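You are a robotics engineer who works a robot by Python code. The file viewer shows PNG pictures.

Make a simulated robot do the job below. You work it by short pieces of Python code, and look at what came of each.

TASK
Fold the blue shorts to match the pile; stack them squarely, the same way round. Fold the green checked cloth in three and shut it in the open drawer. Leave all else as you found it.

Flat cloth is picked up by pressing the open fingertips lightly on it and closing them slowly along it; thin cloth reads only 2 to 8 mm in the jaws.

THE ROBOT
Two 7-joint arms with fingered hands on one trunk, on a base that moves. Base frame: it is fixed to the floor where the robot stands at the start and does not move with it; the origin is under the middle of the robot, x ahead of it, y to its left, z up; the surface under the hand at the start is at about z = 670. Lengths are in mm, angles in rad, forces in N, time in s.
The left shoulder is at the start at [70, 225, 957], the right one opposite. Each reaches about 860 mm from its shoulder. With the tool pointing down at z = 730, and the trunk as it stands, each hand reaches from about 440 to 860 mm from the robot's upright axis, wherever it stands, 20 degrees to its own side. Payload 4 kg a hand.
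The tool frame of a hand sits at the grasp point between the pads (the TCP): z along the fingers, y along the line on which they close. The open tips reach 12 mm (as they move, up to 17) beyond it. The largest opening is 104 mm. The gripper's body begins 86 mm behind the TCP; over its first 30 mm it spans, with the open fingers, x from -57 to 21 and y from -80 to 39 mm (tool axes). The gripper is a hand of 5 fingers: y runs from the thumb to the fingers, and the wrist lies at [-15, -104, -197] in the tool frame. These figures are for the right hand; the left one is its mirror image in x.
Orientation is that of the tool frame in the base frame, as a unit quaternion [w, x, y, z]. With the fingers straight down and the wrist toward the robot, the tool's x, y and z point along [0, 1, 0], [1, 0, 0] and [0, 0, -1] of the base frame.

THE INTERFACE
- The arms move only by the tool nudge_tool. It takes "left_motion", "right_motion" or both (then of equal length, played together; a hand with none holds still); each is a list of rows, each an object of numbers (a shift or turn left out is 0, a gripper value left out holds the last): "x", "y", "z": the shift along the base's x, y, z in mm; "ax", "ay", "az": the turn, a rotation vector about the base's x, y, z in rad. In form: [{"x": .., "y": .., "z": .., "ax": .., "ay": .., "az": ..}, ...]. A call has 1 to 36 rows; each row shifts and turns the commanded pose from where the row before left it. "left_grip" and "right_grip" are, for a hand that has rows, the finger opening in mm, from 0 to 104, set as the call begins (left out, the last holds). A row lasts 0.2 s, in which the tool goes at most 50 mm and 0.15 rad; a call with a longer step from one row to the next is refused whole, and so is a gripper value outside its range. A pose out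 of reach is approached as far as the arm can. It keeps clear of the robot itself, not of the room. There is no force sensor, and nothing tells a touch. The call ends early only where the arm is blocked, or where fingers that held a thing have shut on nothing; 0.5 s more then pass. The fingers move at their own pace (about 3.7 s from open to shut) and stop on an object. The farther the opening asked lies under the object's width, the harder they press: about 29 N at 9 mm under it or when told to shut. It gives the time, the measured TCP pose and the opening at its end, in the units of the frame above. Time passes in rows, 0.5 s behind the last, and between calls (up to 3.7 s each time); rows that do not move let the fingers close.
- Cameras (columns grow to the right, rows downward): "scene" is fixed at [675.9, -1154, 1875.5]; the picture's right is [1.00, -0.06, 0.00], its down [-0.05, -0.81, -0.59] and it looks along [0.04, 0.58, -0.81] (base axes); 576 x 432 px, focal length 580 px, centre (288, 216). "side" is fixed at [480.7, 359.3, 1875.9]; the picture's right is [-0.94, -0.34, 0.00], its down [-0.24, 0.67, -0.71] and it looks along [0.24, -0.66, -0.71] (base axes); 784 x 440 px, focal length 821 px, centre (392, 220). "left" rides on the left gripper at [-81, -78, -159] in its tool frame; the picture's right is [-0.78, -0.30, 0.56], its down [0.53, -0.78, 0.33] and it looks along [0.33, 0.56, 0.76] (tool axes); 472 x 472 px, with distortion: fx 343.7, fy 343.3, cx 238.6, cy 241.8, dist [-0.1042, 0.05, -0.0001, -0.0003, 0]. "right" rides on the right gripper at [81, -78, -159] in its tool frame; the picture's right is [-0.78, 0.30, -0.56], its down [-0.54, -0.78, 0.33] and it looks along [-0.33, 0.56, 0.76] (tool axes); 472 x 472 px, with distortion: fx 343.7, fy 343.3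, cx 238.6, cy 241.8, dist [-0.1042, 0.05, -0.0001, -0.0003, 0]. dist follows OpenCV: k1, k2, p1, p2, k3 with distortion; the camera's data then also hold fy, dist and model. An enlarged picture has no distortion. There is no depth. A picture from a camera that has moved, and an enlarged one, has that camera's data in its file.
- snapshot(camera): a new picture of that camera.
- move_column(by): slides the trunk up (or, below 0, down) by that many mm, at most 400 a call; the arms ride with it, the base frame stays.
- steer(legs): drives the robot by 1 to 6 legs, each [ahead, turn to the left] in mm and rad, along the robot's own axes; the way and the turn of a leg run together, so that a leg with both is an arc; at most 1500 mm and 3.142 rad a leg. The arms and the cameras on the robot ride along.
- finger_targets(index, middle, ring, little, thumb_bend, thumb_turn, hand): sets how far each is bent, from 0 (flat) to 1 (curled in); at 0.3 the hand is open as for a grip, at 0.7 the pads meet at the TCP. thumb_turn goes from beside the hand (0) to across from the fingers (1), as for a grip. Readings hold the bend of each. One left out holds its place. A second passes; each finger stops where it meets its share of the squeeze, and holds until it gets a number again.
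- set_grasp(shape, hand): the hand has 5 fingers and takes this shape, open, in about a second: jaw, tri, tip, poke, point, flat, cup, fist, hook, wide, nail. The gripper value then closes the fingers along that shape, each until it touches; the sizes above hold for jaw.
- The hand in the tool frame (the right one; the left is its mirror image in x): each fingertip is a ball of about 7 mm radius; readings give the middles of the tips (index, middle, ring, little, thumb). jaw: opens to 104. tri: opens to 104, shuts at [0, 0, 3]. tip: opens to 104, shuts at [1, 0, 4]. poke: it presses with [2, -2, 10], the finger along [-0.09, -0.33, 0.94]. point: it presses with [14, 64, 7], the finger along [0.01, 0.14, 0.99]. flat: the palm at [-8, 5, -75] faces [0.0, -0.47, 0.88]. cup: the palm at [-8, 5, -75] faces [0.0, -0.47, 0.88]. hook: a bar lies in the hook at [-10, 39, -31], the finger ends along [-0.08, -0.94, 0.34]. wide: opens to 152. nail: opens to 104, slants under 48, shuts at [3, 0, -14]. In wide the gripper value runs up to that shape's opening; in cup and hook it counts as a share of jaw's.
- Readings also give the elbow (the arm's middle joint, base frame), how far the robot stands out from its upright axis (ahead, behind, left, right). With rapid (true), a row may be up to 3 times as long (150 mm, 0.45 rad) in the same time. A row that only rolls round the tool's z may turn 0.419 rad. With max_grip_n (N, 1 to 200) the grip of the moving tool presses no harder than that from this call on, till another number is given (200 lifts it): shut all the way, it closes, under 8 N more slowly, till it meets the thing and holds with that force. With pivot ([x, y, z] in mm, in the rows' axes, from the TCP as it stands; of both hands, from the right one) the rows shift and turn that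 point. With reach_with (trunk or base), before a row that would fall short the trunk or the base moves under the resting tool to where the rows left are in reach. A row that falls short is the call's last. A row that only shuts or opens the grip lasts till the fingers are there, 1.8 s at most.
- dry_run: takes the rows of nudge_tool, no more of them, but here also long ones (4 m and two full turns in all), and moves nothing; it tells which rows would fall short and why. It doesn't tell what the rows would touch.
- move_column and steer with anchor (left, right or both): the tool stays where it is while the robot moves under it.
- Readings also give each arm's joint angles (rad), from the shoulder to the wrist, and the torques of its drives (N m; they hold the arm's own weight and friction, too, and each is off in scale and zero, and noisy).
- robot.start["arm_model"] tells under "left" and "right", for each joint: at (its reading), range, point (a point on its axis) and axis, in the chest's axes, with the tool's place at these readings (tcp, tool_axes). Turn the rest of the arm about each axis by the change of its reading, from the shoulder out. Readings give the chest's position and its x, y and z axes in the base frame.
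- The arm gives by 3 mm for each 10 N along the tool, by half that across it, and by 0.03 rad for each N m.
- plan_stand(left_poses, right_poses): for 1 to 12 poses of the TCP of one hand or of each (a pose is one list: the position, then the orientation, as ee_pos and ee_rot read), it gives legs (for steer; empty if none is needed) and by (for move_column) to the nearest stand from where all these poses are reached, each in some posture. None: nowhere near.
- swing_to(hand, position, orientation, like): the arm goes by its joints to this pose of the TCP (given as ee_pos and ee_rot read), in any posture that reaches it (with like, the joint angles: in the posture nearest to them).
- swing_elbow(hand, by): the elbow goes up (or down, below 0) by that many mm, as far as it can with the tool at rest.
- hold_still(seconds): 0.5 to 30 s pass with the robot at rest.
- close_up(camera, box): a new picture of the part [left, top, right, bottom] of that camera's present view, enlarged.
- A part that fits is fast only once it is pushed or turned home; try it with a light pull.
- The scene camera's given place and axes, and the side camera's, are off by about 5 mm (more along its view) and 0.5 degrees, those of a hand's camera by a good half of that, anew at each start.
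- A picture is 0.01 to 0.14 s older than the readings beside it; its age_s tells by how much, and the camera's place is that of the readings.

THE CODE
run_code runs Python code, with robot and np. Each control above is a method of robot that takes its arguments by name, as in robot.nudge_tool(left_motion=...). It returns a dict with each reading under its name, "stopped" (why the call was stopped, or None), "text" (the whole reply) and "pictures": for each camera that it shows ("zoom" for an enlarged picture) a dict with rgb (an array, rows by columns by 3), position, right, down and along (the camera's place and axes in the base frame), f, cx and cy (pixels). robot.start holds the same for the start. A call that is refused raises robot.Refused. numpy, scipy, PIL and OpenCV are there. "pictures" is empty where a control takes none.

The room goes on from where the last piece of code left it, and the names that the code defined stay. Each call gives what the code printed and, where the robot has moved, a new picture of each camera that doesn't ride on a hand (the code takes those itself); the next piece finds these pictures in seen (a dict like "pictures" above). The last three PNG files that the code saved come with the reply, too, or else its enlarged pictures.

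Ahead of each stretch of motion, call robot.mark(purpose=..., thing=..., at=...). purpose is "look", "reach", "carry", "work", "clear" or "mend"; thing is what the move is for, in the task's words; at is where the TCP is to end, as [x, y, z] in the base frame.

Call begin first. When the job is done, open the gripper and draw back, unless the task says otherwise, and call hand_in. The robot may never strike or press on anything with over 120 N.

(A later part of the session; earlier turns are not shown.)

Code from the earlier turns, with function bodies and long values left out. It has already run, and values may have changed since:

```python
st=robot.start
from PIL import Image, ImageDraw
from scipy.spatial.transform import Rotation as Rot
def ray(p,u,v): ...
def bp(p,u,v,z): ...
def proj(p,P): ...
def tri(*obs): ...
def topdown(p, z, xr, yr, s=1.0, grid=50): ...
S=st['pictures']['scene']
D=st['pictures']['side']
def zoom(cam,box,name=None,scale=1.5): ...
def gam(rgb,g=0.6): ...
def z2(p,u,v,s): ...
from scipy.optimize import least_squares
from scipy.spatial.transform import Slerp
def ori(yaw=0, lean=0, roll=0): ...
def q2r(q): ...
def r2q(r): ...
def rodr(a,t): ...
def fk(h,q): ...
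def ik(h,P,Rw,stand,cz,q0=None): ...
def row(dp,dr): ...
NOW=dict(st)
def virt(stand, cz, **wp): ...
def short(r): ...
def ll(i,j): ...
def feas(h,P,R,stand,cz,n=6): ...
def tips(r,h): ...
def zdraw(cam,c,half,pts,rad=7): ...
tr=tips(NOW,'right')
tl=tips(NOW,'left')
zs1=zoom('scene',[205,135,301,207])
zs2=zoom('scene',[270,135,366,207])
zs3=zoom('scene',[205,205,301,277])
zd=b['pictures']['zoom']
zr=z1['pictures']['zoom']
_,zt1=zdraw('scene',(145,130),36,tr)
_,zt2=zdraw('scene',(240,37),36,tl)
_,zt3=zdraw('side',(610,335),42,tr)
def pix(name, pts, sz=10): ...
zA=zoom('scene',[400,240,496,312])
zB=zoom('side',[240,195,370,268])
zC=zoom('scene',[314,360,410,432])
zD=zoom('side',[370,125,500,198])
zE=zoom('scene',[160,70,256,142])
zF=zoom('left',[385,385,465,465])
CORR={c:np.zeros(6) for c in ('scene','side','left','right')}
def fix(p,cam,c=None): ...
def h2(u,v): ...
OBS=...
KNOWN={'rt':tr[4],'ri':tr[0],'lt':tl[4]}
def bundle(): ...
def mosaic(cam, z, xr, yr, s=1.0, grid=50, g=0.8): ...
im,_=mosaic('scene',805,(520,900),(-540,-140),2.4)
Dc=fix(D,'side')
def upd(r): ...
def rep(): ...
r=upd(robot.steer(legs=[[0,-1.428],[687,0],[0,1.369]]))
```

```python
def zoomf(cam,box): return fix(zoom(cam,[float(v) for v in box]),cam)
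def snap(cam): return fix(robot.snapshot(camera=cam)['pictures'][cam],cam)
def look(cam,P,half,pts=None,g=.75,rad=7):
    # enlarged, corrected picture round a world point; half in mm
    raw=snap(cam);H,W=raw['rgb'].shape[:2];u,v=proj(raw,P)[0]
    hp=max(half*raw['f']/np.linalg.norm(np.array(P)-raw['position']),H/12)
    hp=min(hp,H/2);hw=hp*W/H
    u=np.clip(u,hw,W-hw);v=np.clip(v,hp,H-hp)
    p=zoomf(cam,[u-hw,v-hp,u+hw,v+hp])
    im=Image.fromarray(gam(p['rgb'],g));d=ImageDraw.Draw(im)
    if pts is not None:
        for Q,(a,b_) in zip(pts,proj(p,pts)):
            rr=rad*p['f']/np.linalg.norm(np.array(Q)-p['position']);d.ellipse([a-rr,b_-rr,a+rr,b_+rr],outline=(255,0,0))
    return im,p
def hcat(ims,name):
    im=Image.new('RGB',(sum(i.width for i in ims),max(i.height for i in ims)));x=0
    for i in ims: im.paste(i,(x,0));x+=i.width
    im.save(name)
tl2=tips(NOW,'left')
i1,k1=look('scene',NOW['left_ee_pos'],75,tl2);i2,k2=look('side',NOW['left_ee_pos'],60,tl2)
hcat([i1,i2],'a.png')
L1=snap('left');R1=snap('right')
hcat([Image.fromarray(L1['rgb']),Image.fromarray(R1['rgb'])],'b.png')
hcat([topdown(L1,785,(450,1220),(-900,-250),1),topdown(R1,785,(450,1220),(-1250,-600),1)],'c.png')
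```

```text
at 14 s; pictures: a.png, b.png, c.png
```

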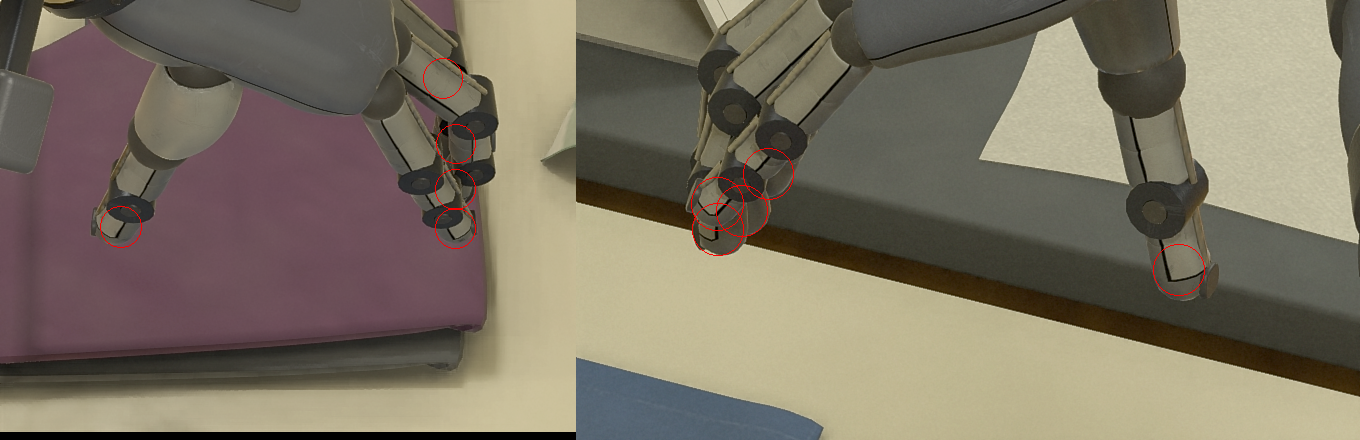

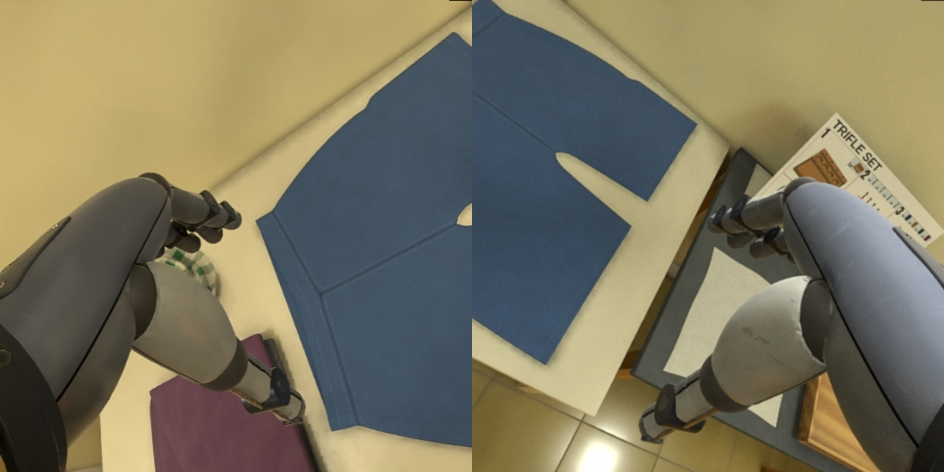

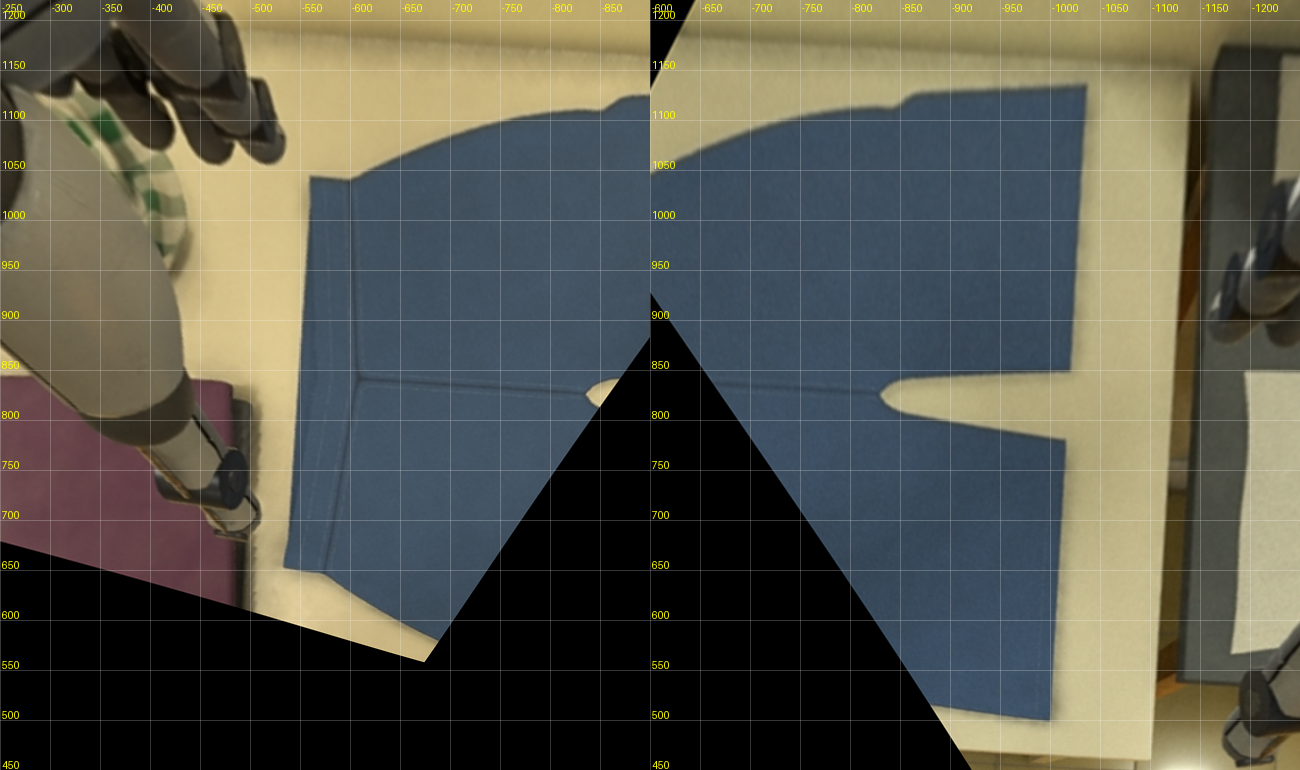

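```python
from scipy.interpolate import PchipInterpolator
CMD={}
def sync(hs=('left','right')):
    for h in hs: CMD[h]=(np.array(NOW[h+'_ee_pos'],float),q2r(NOW[h+'_ee_rot']))
def plan(v=40,w=0.12,n=None,ease=True,**wp):
    hs=list(wp);K=len(wp[hs[0]])
    Ps={h:np.array([CMD[h][0]]+[np.array(p,float) for p,_ in wp[h]]) for h in hs}
    Rs={}
    for h in hs:
        l=[CMD[h][1]]
        for _,r in wp[h]: l.append(l[-1] if r is None else r)
        Rs[h]=l
    seg=np.array([max(1e-3,*[max(np.linalg.norm(Ps[h][i+1]-Ps[h][i])/v,(Rs[h][i+1]*Rs[h][i].inv()).magnitude()/w) for h in hs]) for i in range(K)])
    s=np.r_[0,np.cumsum(seg)]
    N=n or int(np.ceil(s[-1]+(1.5 if ease and s[-1]>2 else 0)))
    while True:
        wt=np.ones(N)
        if ease and N>=5: wt[0]=wt[-1]=.45;wt[1]=wt[-2]=.8
        t=np.r_[0,np.cumsum(wt)]/wt.sum()*s[-1];t[-1]=s[-1]
        out={};ok=True;end={}
        for h in hs:
            P=PchipInterpolator(s,Ps[h])(t);R=Slerp(s,Rot.concatenate(Rs[h]))(np.clip(t,0,s[-1]))
            dp=np.diff(P,axis=0);dr=(R[1:]*R[:-1].inv()).as_rotvec()
            if np.linalg.norm(dp,axis=1).max()>49.5 or np.linalg.norm(dr,axis=1).max()>.149: ok=False
            out[h]=[row(a,b_) for a,b_ in zip(dp,dr)];end[h]=(P[-1],R[-1])
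        if ok: return out,end
        N+=1
def dry(**kw):
    rows,_=plan(**kw);N=len(next(iter(rows.values())))
    k=int(np.ceil(N/36));rr={}
    for h in rows:
        rr[h+'_motion']=[]
        for i in range(0,N,k):
            ch=rows[h][i:i+k];R=Rot.identity()
            for c_ in ch:R=Rot.from_rotvec([c_['ax'],c_['ay'],c_['az']])*R
            rr[h+'_motion'].append(row(np.sum([[c_['x'],c_['y'],c_['z']] for c_ in ch],0),R.as_rotvec()))
    t=short(robot.dry_run(**rr));print('dry',N,'rows:',t);return 'short' not in t.replace('none would fall short','').replace('no row','') 
def go(lg=None,rg=None,extra=None,pad=0,**kw):
    rows,end=plan(**kw)
    for h in rows: rows[h]+= [row([0,0,0],[0,0,0])]*pad
    N=len(next(iter(rows.values())));k=int(np.ceil(N/36));m=int(np.ceil(N/k))
    for i in range(0,N,m):
        a={h+'_motion':rows[h][i:i+m] for h in rows}
        if i==0:
            if lg is not None:a['left_grip']=lg
            if rg is not None:a['right_grip']=rg
        a.update(extra or {})
        r=upd(robot.nudge_tool(**a))
        if r.get('stopped'):
            print(r['text'][:600]);sync(list(rows));return r
    CMD.update(end)
    for h in rows: print(h,'at',NOW[h+'_ee_pos'],'err',(np.array(NOW[h+'_ee_pos'])-CMD[h][0]).round(1),'rot',np.degrees((q2r(NOW[h+'_ee_rot'])*CMD[h][1].inv()).magnitude()).round(1),'w',NOW[h+'_gripper_width'])
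    return r
sync()
kw=dict(left=[((668,-566,900),ori(-3)),((667,-566,830),None)],right=[((522,-972,900),ori(-3)),((520,-972,830),None)],v=45)
dry(**kw)
```

```text
dry 10 rows: every row is in reach
at 14 s; pictures: scene, side
```

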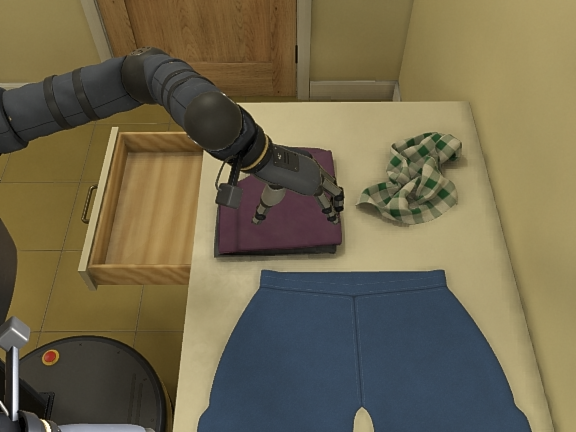

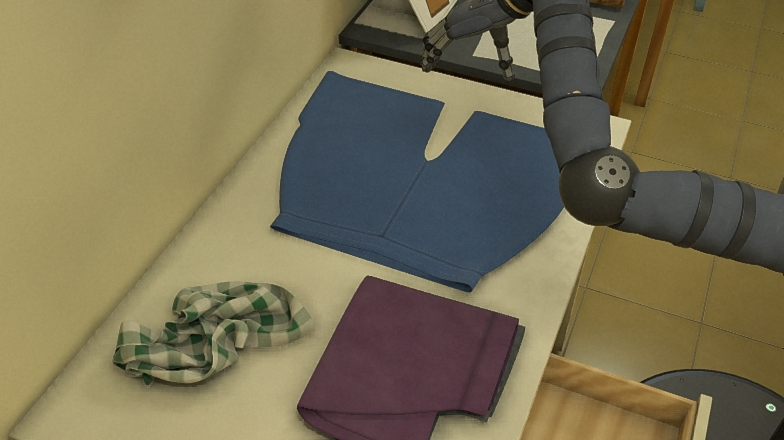

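```python
robot.mark(purpose='reach',thing='blue shorts, near side seam',at=[520,-972,797])
go(lg=50,rg=50,**kw)
rep()
for h in ('left','right'): print(h,NOW[h+'_fingertips'],tips(NOW,h).round(1).tolist(),NOW[h+'_joint torques'])
i1,pl=look('left',NOW['left_ee_pos']-np.array([0,0,30]),80,tips(NOW,'left'))
i2,pr=look('right',NOW['right_ee_pos']-np.array([0,0,30]),80,tips(NOW,'right'))
hcat([i1,i2],'a.png')
```

```text
left at [666.4, -566.3, 830.2] err [-0.6 -0.3  0.2] rot 0.3 w 49.5
right at [519.5, -971.9, 830.1] err [-0.5  0.1  0.1] rot 0.2 w 49.5
t 16.7 base [91.9, -670.8, -0.016] chest [92.7, -672.1, 1157.8]
left [666.4, -566.3, 830.2] [0.001, 0.724, 0.69, -0.001] w 49.5 q [1.121, 0.639, -1.4, 1.803, 0.606, -1.278, 1.199] elbow [419.0, -271.0, 1041.0]
right [519.5, -971.9, 830.1] [-0.001, 0.725, 0.688, -0.001] w 49.5 q [-1.011, 2.046, 0.37, 2.3, 0.419, -0.836, 1.766] elbow [298.0, -1190.0, 1226.0]
left [[-5.8, 31.9, 4.2], [10.9, 31.9, 3.8], [26.8, 33.1, 0.6], [42.8, 34.9, -11.7], [-0.1, -32.6, 3.1]] [[698.0, -573.6, 826.0], [698.8, -557.0, 826.4], [700.7, -541.1, 829.5], [703.3, -525.2, 841.8], [633.8, -564.8, 827.1]] [11.89, 1.1, 8.59, 2.43, -0.42, 0.31, 0.01]
right [[5.3, 32.1, 3.8], [-10.4, 32.4, 3.5], [-26.0, 33.2, 0.1], [-42.2, 34.4, -11.9], [0.4, -32.1, 3.4]] [[551.8, -968.3, 826.2], [551.3, -984.0, 826.5], [551.3, -999.6, 829.9], [551.7, -1015.8, 841.9], [487.5, -969.8, 826.8]] [9.99, 4.64, 4.65, 0.45, -0.66, -0.25, 0.14]
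at 17 s; pictures: scene, side, a.png
```

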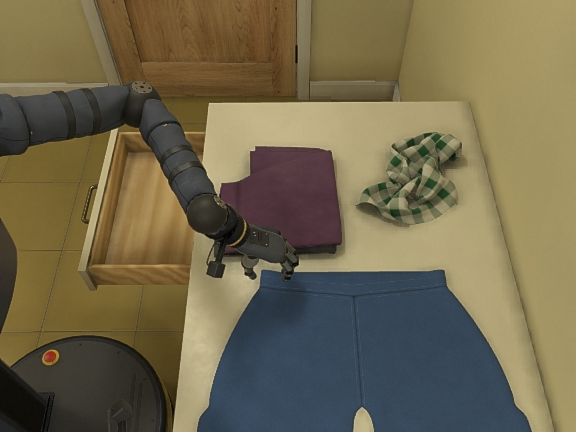

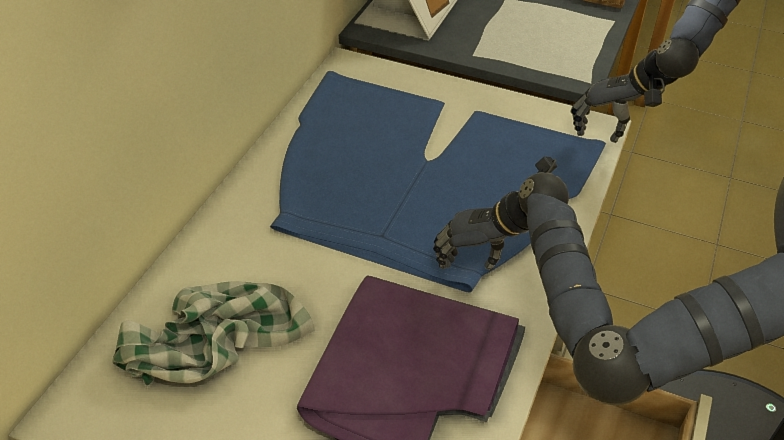

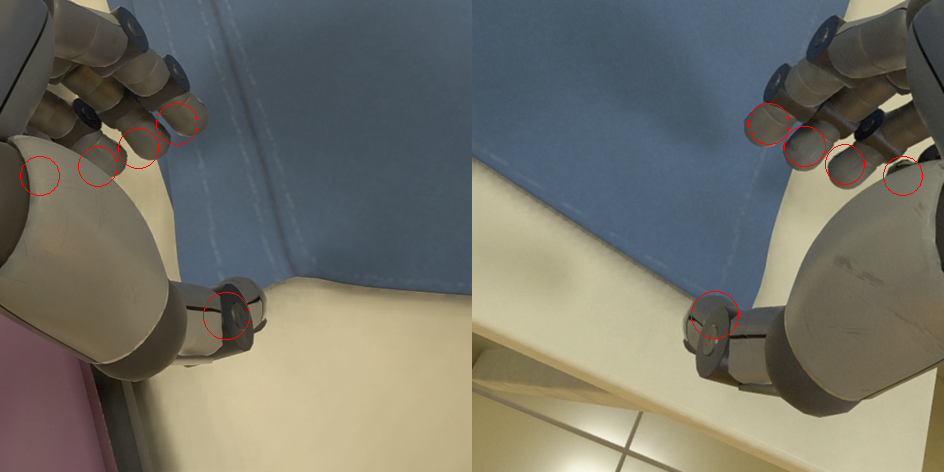

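```python
def feel():
    for h in ('left','right'): print(h,'tipz',tips(NOW,h)[:,2].round(1),'bend',NOW[h+'_bend'],'tq',NOW[h+'_joint torques'])
go(left=[((668,-566,792),None)],right=[((521,-972,792),None)],v=12)
feel()
i1,pl=look('left',np.array(NOW['left_ee_pos']),70)
i2,pr=look('right',np.array(NOW['right_ee_pos']),70)
hcat([i1,i2],'a.png')
i1,_=look('side',NOW['left_ee_pos'],50);i2,_=look('side',NOW['right_ee_pos'],50);hcat([i1,i2],'b.png')
```

```text
left at [668.2, -566.6, 794.6] err [ 0.2 -0.6  2.6] rot 0.5 w 49.3
right at [520.5, -972.1, 793.0] err [-0.5 -0.1  1. ] rot 0.2 w 49.5
left tipz [791.6 791.  794.2 806.5 791.3] bend [0.51, 0.51, 0.5, 0.51, 0.51, 1.0] tq [9.61, 0.81, 6.25, 2.39, -0.19, 0.27, 0.05]
right tipz [789.2 789.5 793.  805.  789.6] bend [0.51, 0.51, 0.5, 0.51, 0.51, 1.0] tq [10.58, 3.74, 3.21, 0.42, -0.39, -0.22, 0.12]
at 18 s; pictures: scene, side, a.png, b.png
```

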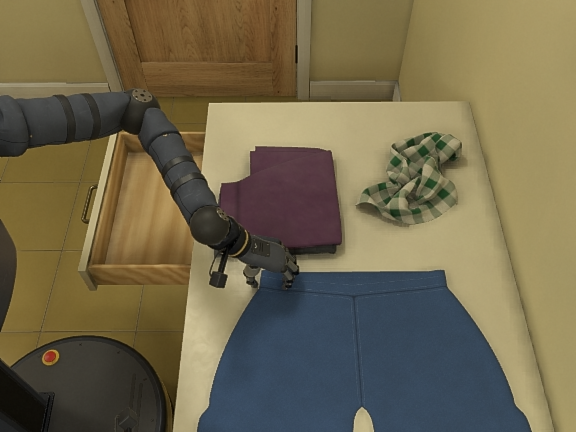

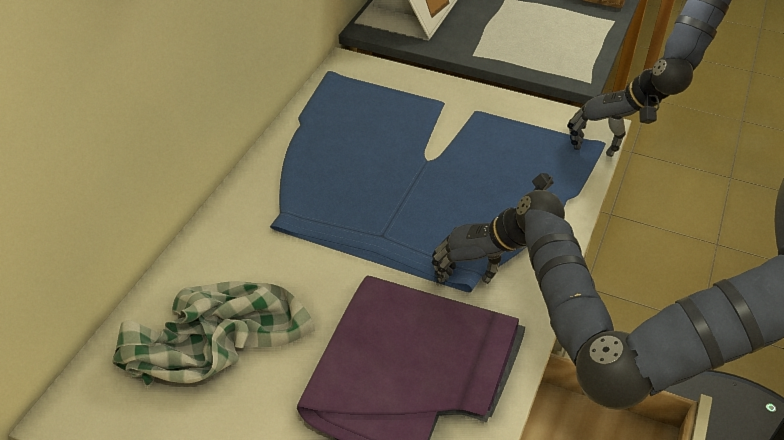

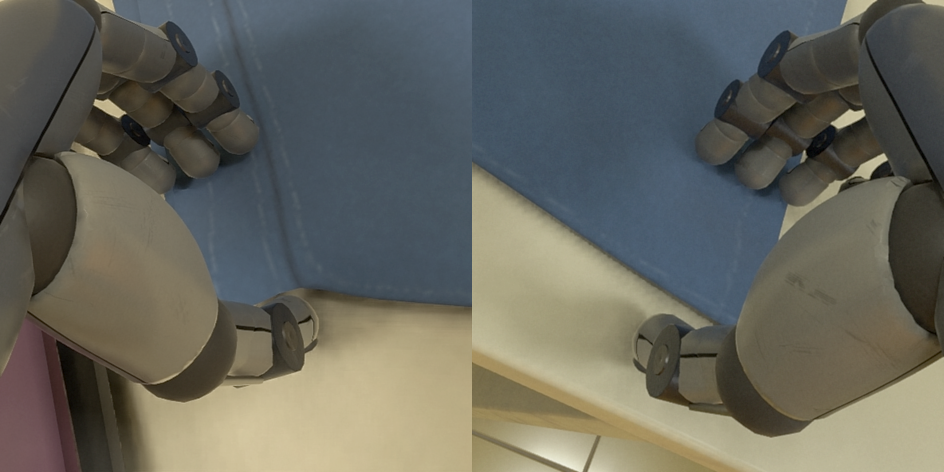

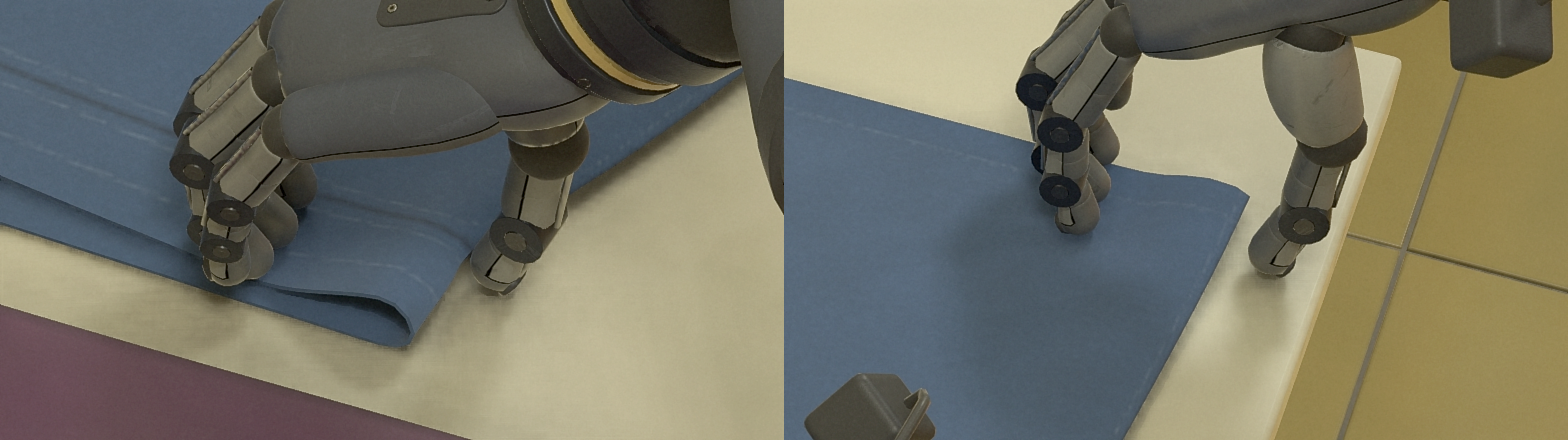

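```python
go(lg=0,rg=0,left=[((668,-566,791.5),None)],right=[((521,-972,790),None)],n=4,ease=False,pad=6)
feel()
def views(name='a.png',half=70):
    i1,pl=look('left',np.array(NOW['left_ee_pos']),half);i2,pr=look('right',np.array(NOW['right_ee_pos']),half)
    hcat([i1,i2],name)
def sviews(name='b.png',half=50,cam='side'):
    i1,_=look(cam,NOW['left_ee_pos'],half);i2,_=look(cam,NOW['right_ee_pos'],half);hcat([i1,i2],name)
views();sviews()
```

```text
left at [668.4, -567.1, 795.9] err [ 0.4 -1.1  4.4] rot 0.5 w 0.0
right at [521.0, -970.9, 794.2] err [0.  1.1 4.2] rot 0.2 w 0.0
left tipz [791.1 791.7 795.7 807.5 792.2] bend [0.68, 0.7, 0.72, 0.72, 0.7, 1.0] tq [8.84, 1.44, 5.12, 1.6, -0.02, -0.25, -0.03]
right tipz [789.4 790.6 793.2 806.3 789.8] bend [0.68, 0.71, 0.72, 0.72, 0.7, 1.0] tq [8.06, 3.58, 1.21, -0.78, 0.06, -0.4, -0.05]
at 24 s; pictures: scene, side, a.png, b.png
```

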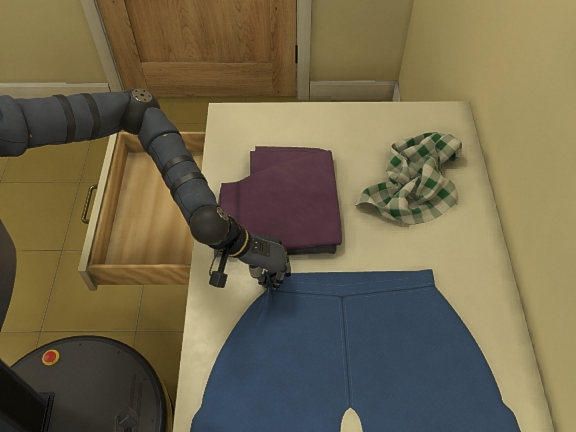

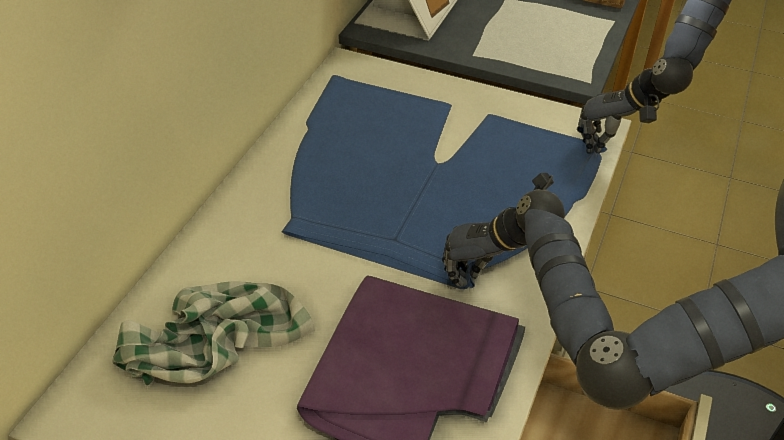

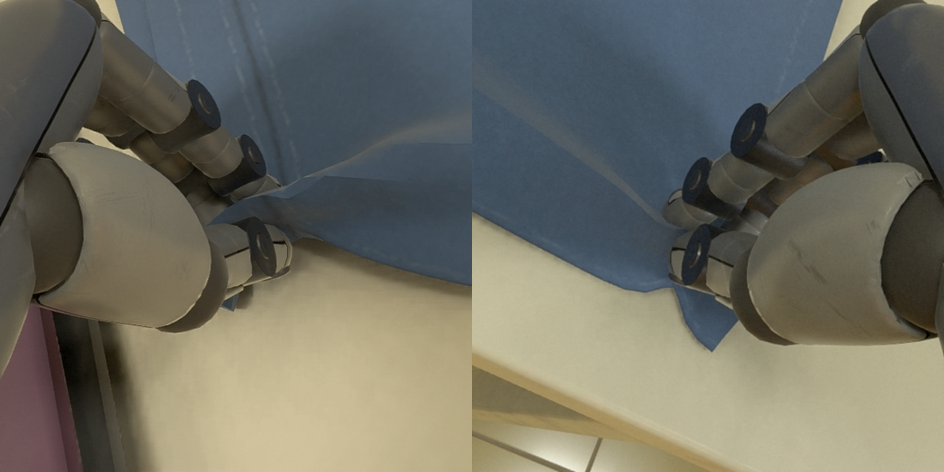

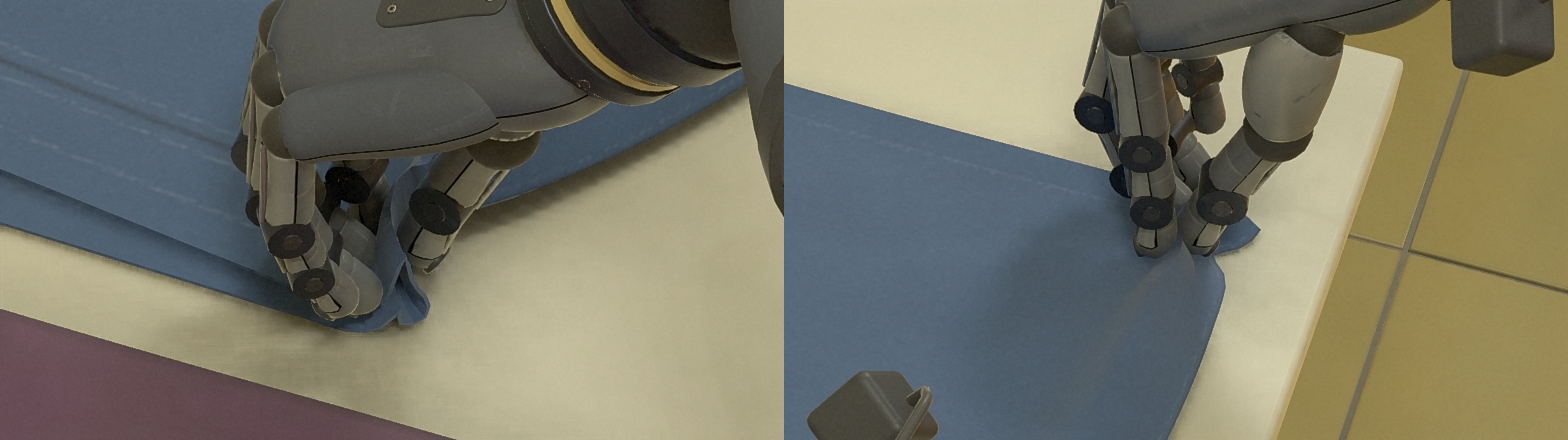

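```python
robot.mark(purpose='work',thing='blue shorts: draw clear of the wall and fold leg on leg',at=[475,-969,825])
kw=dict(left=[((662,-566,808),None),((622,-563.5,825),None)],right=[((515,-971.5,808),None),((475,-969,825),None)],v=14)
go(**kw)
feel();views();sviews(half=80)
im,_=mosaic('side',783,(400,1220),(-1180,-480),1.2);im.save('c.png')
```

```text
left at [622.2, -563.6, 825.0] err [ 0.2 -0.1  0. ] rot 0.3 w 0.0
right at [474.7, -968.7, 825.2] err [-0.3  0.3  0.2] rot 0.2 w 0.0
left tipz [820.1 820.8 824.9 836.7 820.8] bend [0.68, 0.7, 0.72, 0.72, 0.7, 1.0] tq [10.94, 1.15, 7.97, 2.12, -0.49, 0.05, -0.03]
right tipz [819.8 821.  824.3 837.4 820.5] bend [0.67, 0.71, 0.72, 0.72, 0.7, 1.0] tq [8.44, 6.22, 3.33, 0.14, -0.33, -0.84, 0.02]
at 29 s; pictures: scene, side, a.png, b.png, c.png
```

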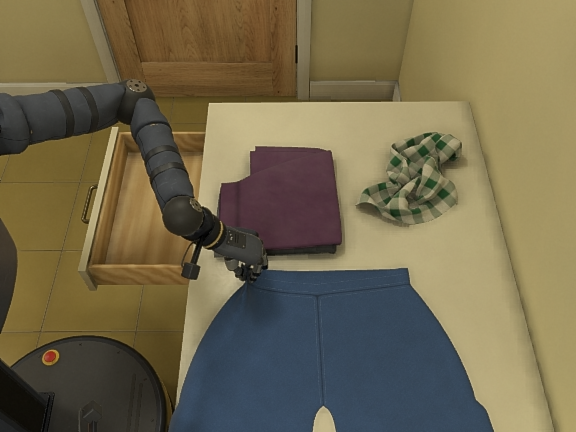

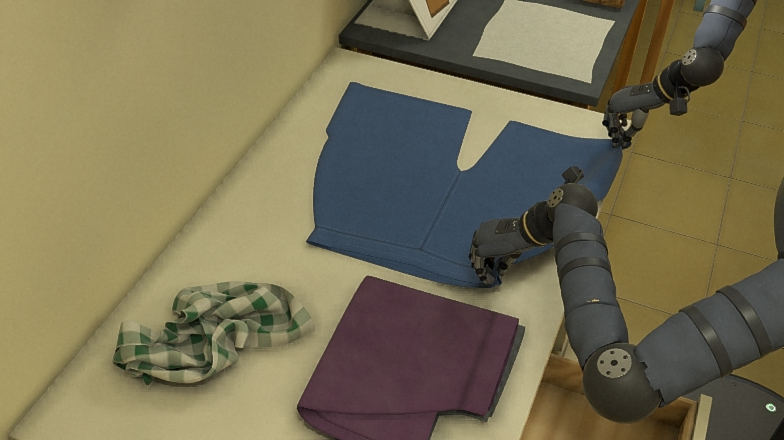

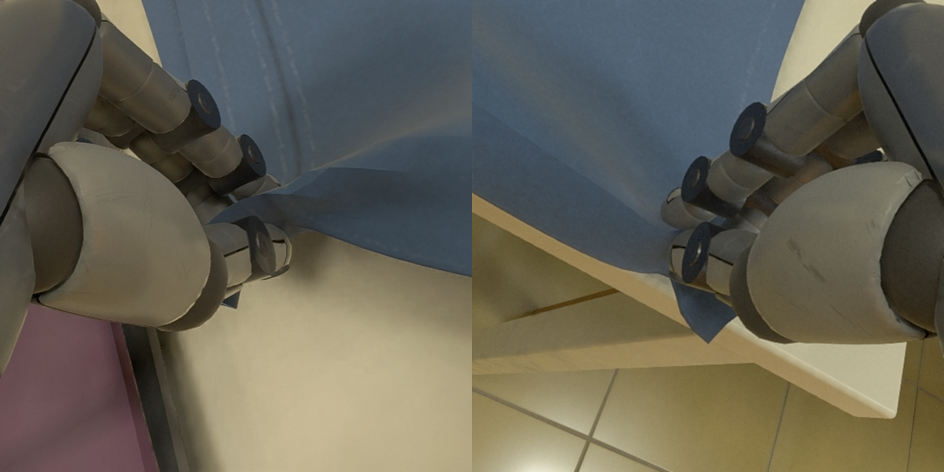

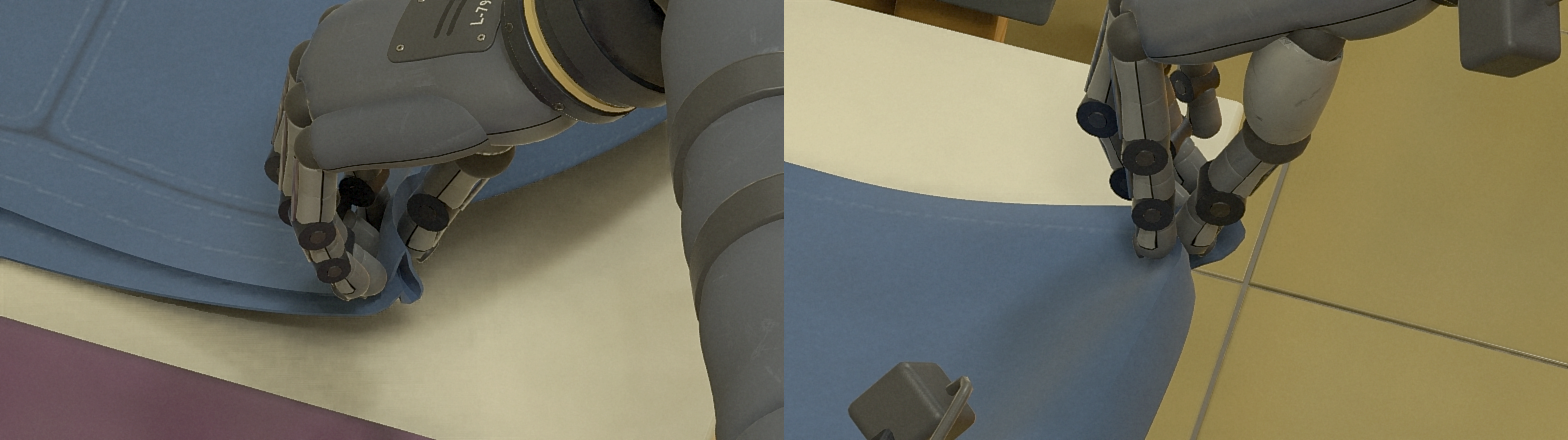

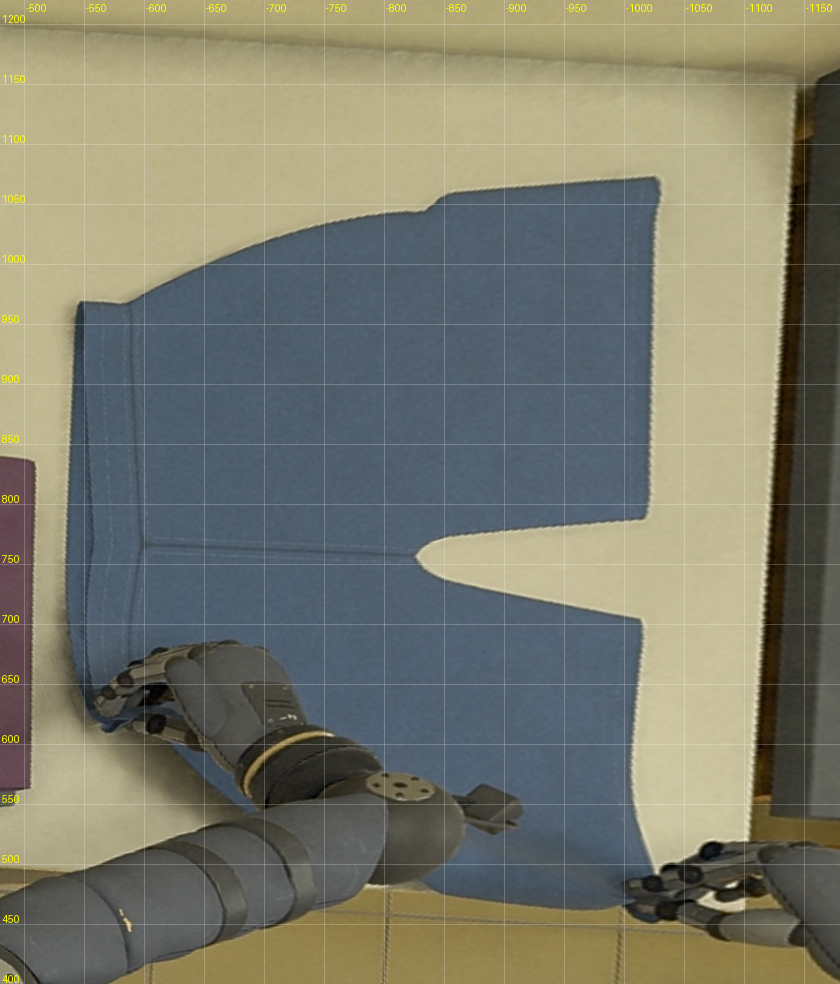

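```python
def arc(th):
    # th in degrees: 0 near side .. 180 far side
    k=1-0.07*np.sin(np.radians(th))**.5;c,s_=np.cos(np.radians(th)),np.sin(np.radians(th))
    f=(1-c)/2
    L=(770-153*k*c,-563.5-11*f,795+153*k*s_);R=(751-277*k*c,-969-22*f,795+277*k*s_)
    return L,R
ths=[22,45,68,90]
kw=dict(left=[(arc(t)[0],None) for t in ths],right=[(arc(t)[1],None) for t in ths],v=30)
print(kw['left'],kw['right'])
if dry(**kw):
    robot.mark(purpose='work',thing='blue shorts: fold leg on leg',at=[1027,-991,802])
    go(**kw)
    r=upd(robot.steer(legs=[[225,-0.04]],anchor='both'))
    rep()
    views(half=150)
```

```text
[((np.float64(634.2186231600427), np.float64(-563.9004887998826), np.float64(849.859237223349)), None), ((np.float64(668.1808665792978), np.float64(-565.110912703474), np.float64(896.8191334207022)), None), ((np.float64(716.5483967737179), np.float64(-566.9396637362125), np.float64(927.2973604393951)), None), ((np.float64(770.0), np.float64(-569.0), np.float64(937.29)), None)] [((np.float64(505.1735857211231), np.float64(-969.8009775997654), np.float64(894.3203183716844)), None), ((np.float64(566.6607845912777), np.float64(-972.221825406948), np.float64(979.3392154087222)), None), ((np.float64(654.228143178561), np.float64(-975.879327472425), np.float64(1034.5187505994277)), None), ((np.float64(751.0), np.float64(-980.0), np.float64(1052.61)), None)]
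dry 15 rows: every row is in reach
left at [770.2, -569.6, 937.1] err [ 0.2 -0.6 -0.2] rot 0.3 w 0.0
right at [750.7, -979.8, 1052.1] err [-0.3  0.2 -0.5] rot 0.2 w 0.0
t 42.7 base [316.6, -682.4, -0.062] chest [317.8, -680.4, 1158.4]
left [770.5, -571.5, 937.8] [-0.002, 0.729, 0.685, 0.002] w 0.0 q [1.227, 0.817, -1.292, 2.356, 0.773, -1.669, 1.395] elbow [641.0, -246.0, 1083.0]
right [749.6, -982.2, 1052.9] [-0.001, 0.726, 0.688, 0.0] w 0.0 q [-0.258, 2.093, 0.407, 2.304, 1.438, -0.944, 1.107] elbow [419.0, -1194.0, 1320.0]
at 43 s; pictures: scene, side, a.png
```

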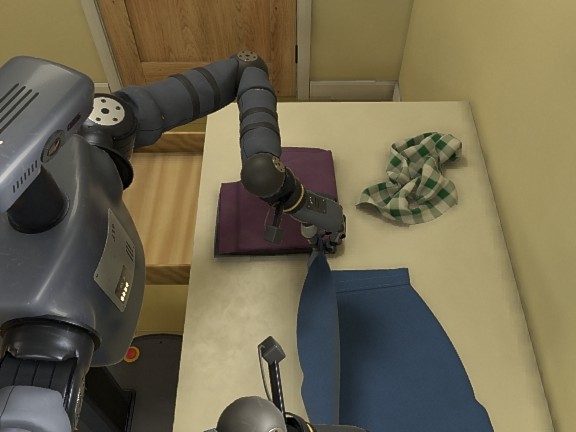

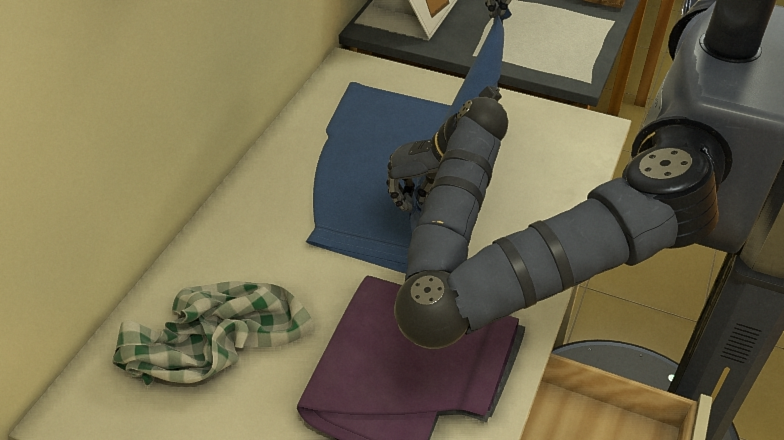

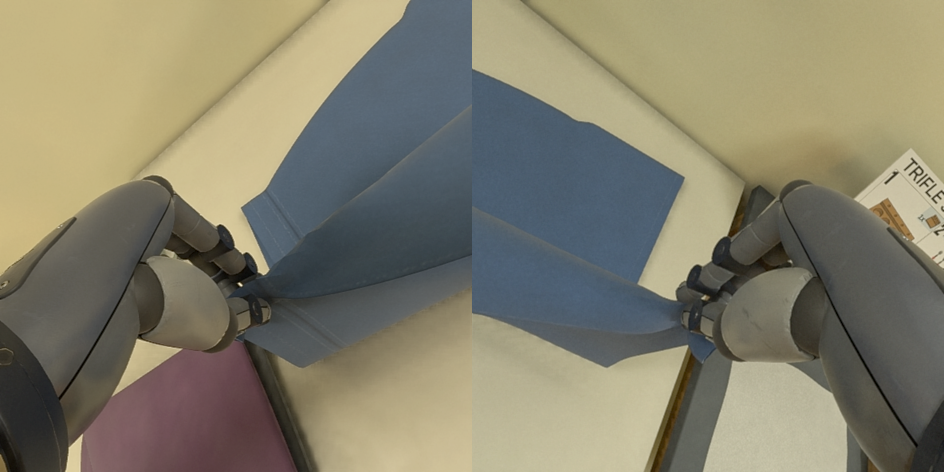

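```python
sync()
ths=[112,135,157]
kw=dict(left=[(arc(t)[0],ori(-2.5)) for t in ths]+[((920,-575,812),None)],right=[(arc(t)[1],ori(-2.5)) for t in ths]+[((1024,-991,812),None)],v=28)
if dry(**kw):
    go(**kw)
    views(half=150);sviews(half=110)
    im,_=mosaic('scene',790,(650,1150),(-900,-480),1.6);im.save('c.png')
```

```text
dry 16 rows: right hand would fall short: row 12, 13, 14, 15, 16 (row 12: joint 1, 2 at its end (1 is at the shoulder); short by 14.0 mm and 0.0 rad; another posture of the arm reaches the last pose; with reach_with the robot looks for a place
at 43 s; pictures: scene, side
```

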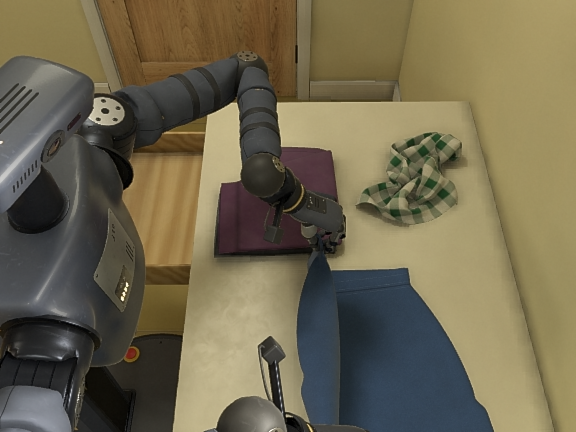

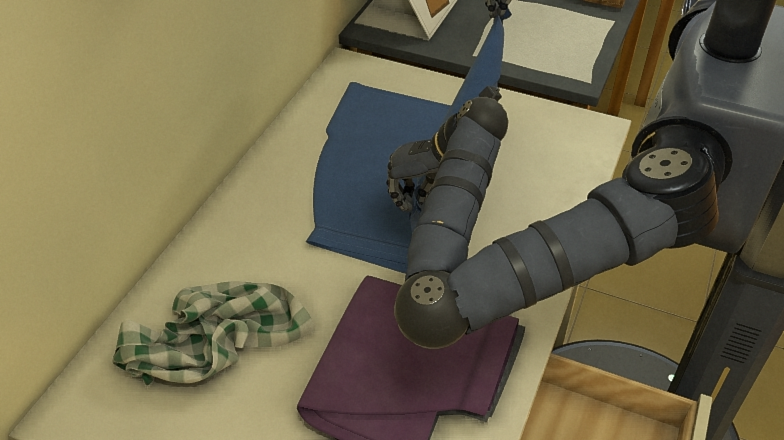

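```python
r=upd(robot.swing_elbow(hand='right',by=-260))
rep()
sync()
dry(**kw)
```

```text
t 45.1 base [316.5, -682.4, -0.062] chest [318.0, -680.5, 1158.8]
left [770.6, -571.8, 937.5] [-0.002, 0.729, 0.685, 0.002] w 0.0 q [1.225, 0.817, -1.293, 2.356, 0.771, -1.667, 1.395] elbow [641.0, -246.0, 1083.0]
right [749.8, -982.6, 1052.7] [-0.002, 0.727, 0.687, -0.001] w 0.0 q [-1.1, 1.827, 1.407, 2.304, 1.314, -1.356, 1.019] elbow [449.0, -1228.0, 1203.0]
dry 16 rows: right hand would fall short: row 12, 13, 14, 15, 16 (row 12: joint 1, 2 at its end (1 is at the shoulder); short by 13.0 mm and 0.0 rad; another posture of the arm reaches the last pose; with reach_with the robot looks for a place
at 46 s; pictures: scene, side
```

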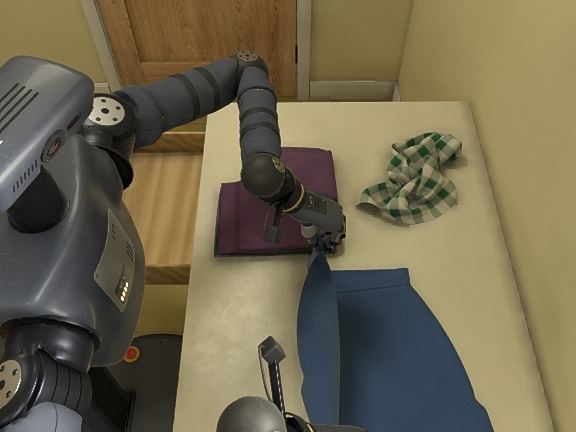

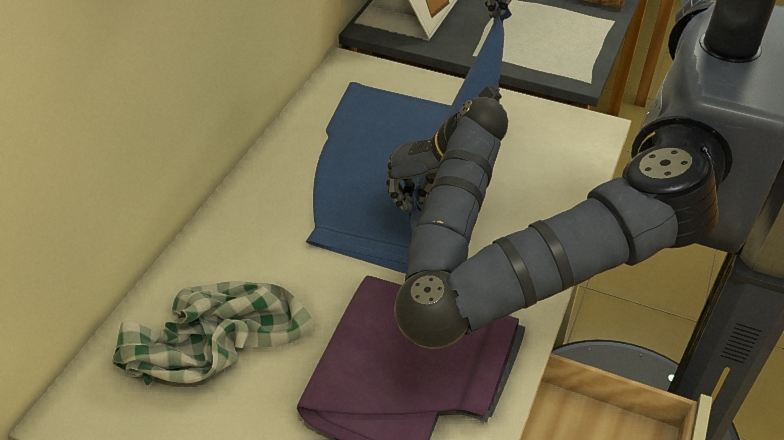

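```python
cur=NOW['robot x, y, heading']
for dz in (0,-50,-100,-150):
    for ln in (0,10,20):
        Lw=[(CMD['left'][0],CMD['left'][1])]+[(arc(t)[0],ori(-2.5)) for t in ths]+[((920,-575,805),ori(-2.5))]
        Rw=[(CMD['right'][0],CMD['right'][1])]+[(arc(t)[1],ori(-2.5,ln*(t-90)/90)) for t in ths]+[((1027,-991,805),ori(-2.5,ln))]
        print(dz,ln,short(virt(cur,NOW['chest position'][2]+dz,left=Lw,right=Rw))[:260])
```

```text
0 0 right hand would fall short: row 4, 5 (row 4: joint 1, 2 at its end (1 is at the shoulder); short by 10.0 mm and 0.0 rad; another posture of the arm reaches the last pose; with reach_with the robot looks for a place from which the
0 10 right hand would fall short: row 5 (row 5: joint 1, 2 at its end (1 is at the shoulder); short by 96.0 mm and 0.035 rad; another posture of the arm reaches the last pose; with reach_with the robot looks for a place from which the 
0 20 right hand would fall short: row 5 (row 5: joint 1, 2 at its end (1 is at the shoulder); short by 90.0 mm and 0.087 rad; another posture of the arm reaches the last pose; with reach_with the robot looks for a place from which the 
-50 0 right hand would fall short: row 5 (row 5: joint 1, 2 at its end (1 is at the shoulder); short by 78.0 mm and 0.0 rad; another posture of the arm reaches the last pose; with reach_with the robot looks for a place from which the ro
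-50 10 right hand would fall short: row 5 (row 5: joint 1, 2 at its end (1 is at the shoulder); short by 59.0 mm and 0.017 rad; another posture of the arm reaches the last pose; with reach_with the robot looks for a place from which the 
-50 20 right hand would fall short: row 5 (row 5: joint 1, 2 at its end (1 is at the shoulder); short by 51.0 mm and 0.052 rad; another posture of the arm reaches the last pose; with reach_with the robot looks for a place from which the 
-100 0 right hand would fall short: row 5 (row 5: joint 1, 2 at its end (1 is at the shoulder); short by 48.0 mm and 0.0 rad; another posture of the arm reaches the last pose; with reach_with the robot looks for a place from which the ro
-100 10 right hand would fall short: row 5 (row 5: joint 1, 2 at its end (1 is at the shoulder); short by 23.0 mm and 0.017 rad; another posture of the arm reaches the last pose; with reach_with the robot looks for a place from which the 
-100 20 right hand would fall short: row 5 (row 5: joint 1, 2 at its end (1 is at the shoulder); short by 13.0 mm and 0.017 rad; another posture of the arm reaches the last pose; with reach_with the robot looks for a place from which the 
-150 0 right hand would fall short: row 5 (row 5: joint 1, 2 at its end (1 is at the shoulder); short by 21.0 mm and 0.0 rad; another posture of the arm reaches the last pose; with reach_with the robot looks for a place from which the ro
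-150 10 every row is in reach
-150 20 every row is in reach
at 46 s; pictures: scene, side
```

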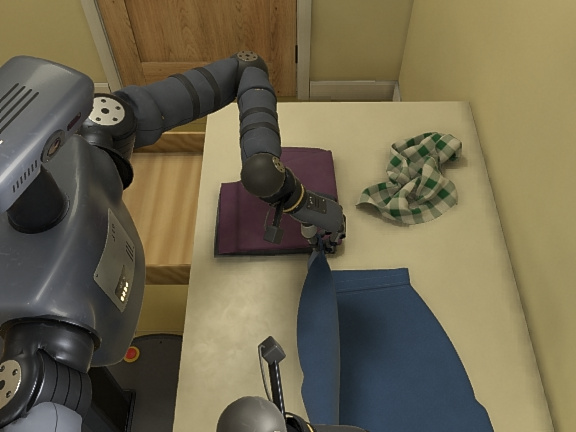

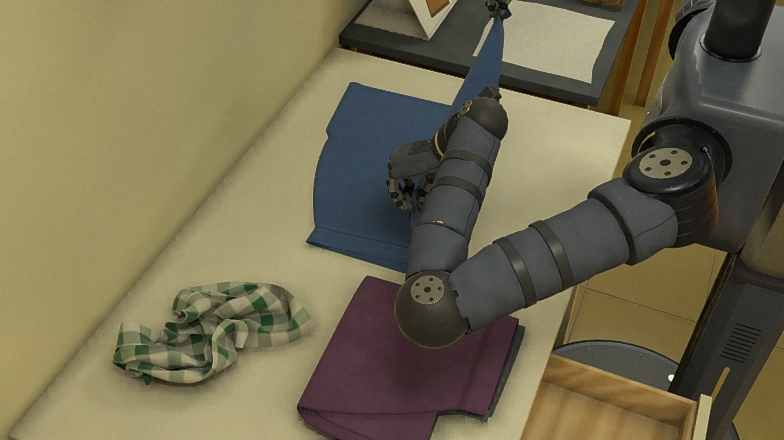

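```python
r=upd(robot.move_column(by=-170,anchor='both'));rep();sync()
kw=dict(left=[(arc(t)[0],ori(-2.5)) for t in ths]+[((921,-575,810),None)],right=[(arc(t)[1],ori(-2.5,8*(t-90)/90)) for t in ths]+[((1025,-991,810),ori(-2.5,8))],v=28)
if dry(**kw):
    go(**kw);rep()
    views(half=150);sviews(half=110)
    im,_=mosaic('scene',790,(650,1150),(-900,-480),1.6);im.save('c.png')
```

```text
t 48.6 base [316.5, -682.4, -0.062] chest [318.0, -680.4, 988.3]
left [770.9, -571.9, 938.0] [-0.002, 0.729, 0.685, 0.002] w 0.0 q [1.583, 0.717, -1.025, 2.231, 1.244, -1.92, 1.318] elbow [672.0, -271.0, 1002.0]
right [750.0, -982.3, 1053.9] [-0.002, 0.726, 0.688, -0.001] w 0.0 q [-0.834, 2.023, 1.604, 1.974, 1.656, -1.66, 0.859] elbow [477.0, -1203.0, 1098.0]
dry 16 rows: every row is in reach
left at [920.7, -574.9, 810.2] err [-0.3  0.1  0.2] rot 0.3 w 0.0
right at [1024.1, -990.1, 810.2] err [-0.9  0.9  0.2] rot 0.1 w 0.0
t 52.7 base [316.5, -682.4, -0.062] chest [317.6, -680.3, 988.4]
left [920.7, -574.9, 810.2] [-0.001, 0.724, 0.69, 0.001] w 0.0 q [1.415, 0.677, -1.309, 1.805, 0.913, -1.463, 1.093] elbow [678.0, -284.0, 952.0]
right [1024.1, -990.1, 810.2] [0.05, 0.721, 0.689, 0.049] w 0.0 q [-1.159, 2.494, 0.86, 1.346, 1.384, -0.6, 0.901] elbow [617.9, -1110.0, 1086.0]
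at 53 s; pictures: scene, side, a.png, b.png, c.png
```

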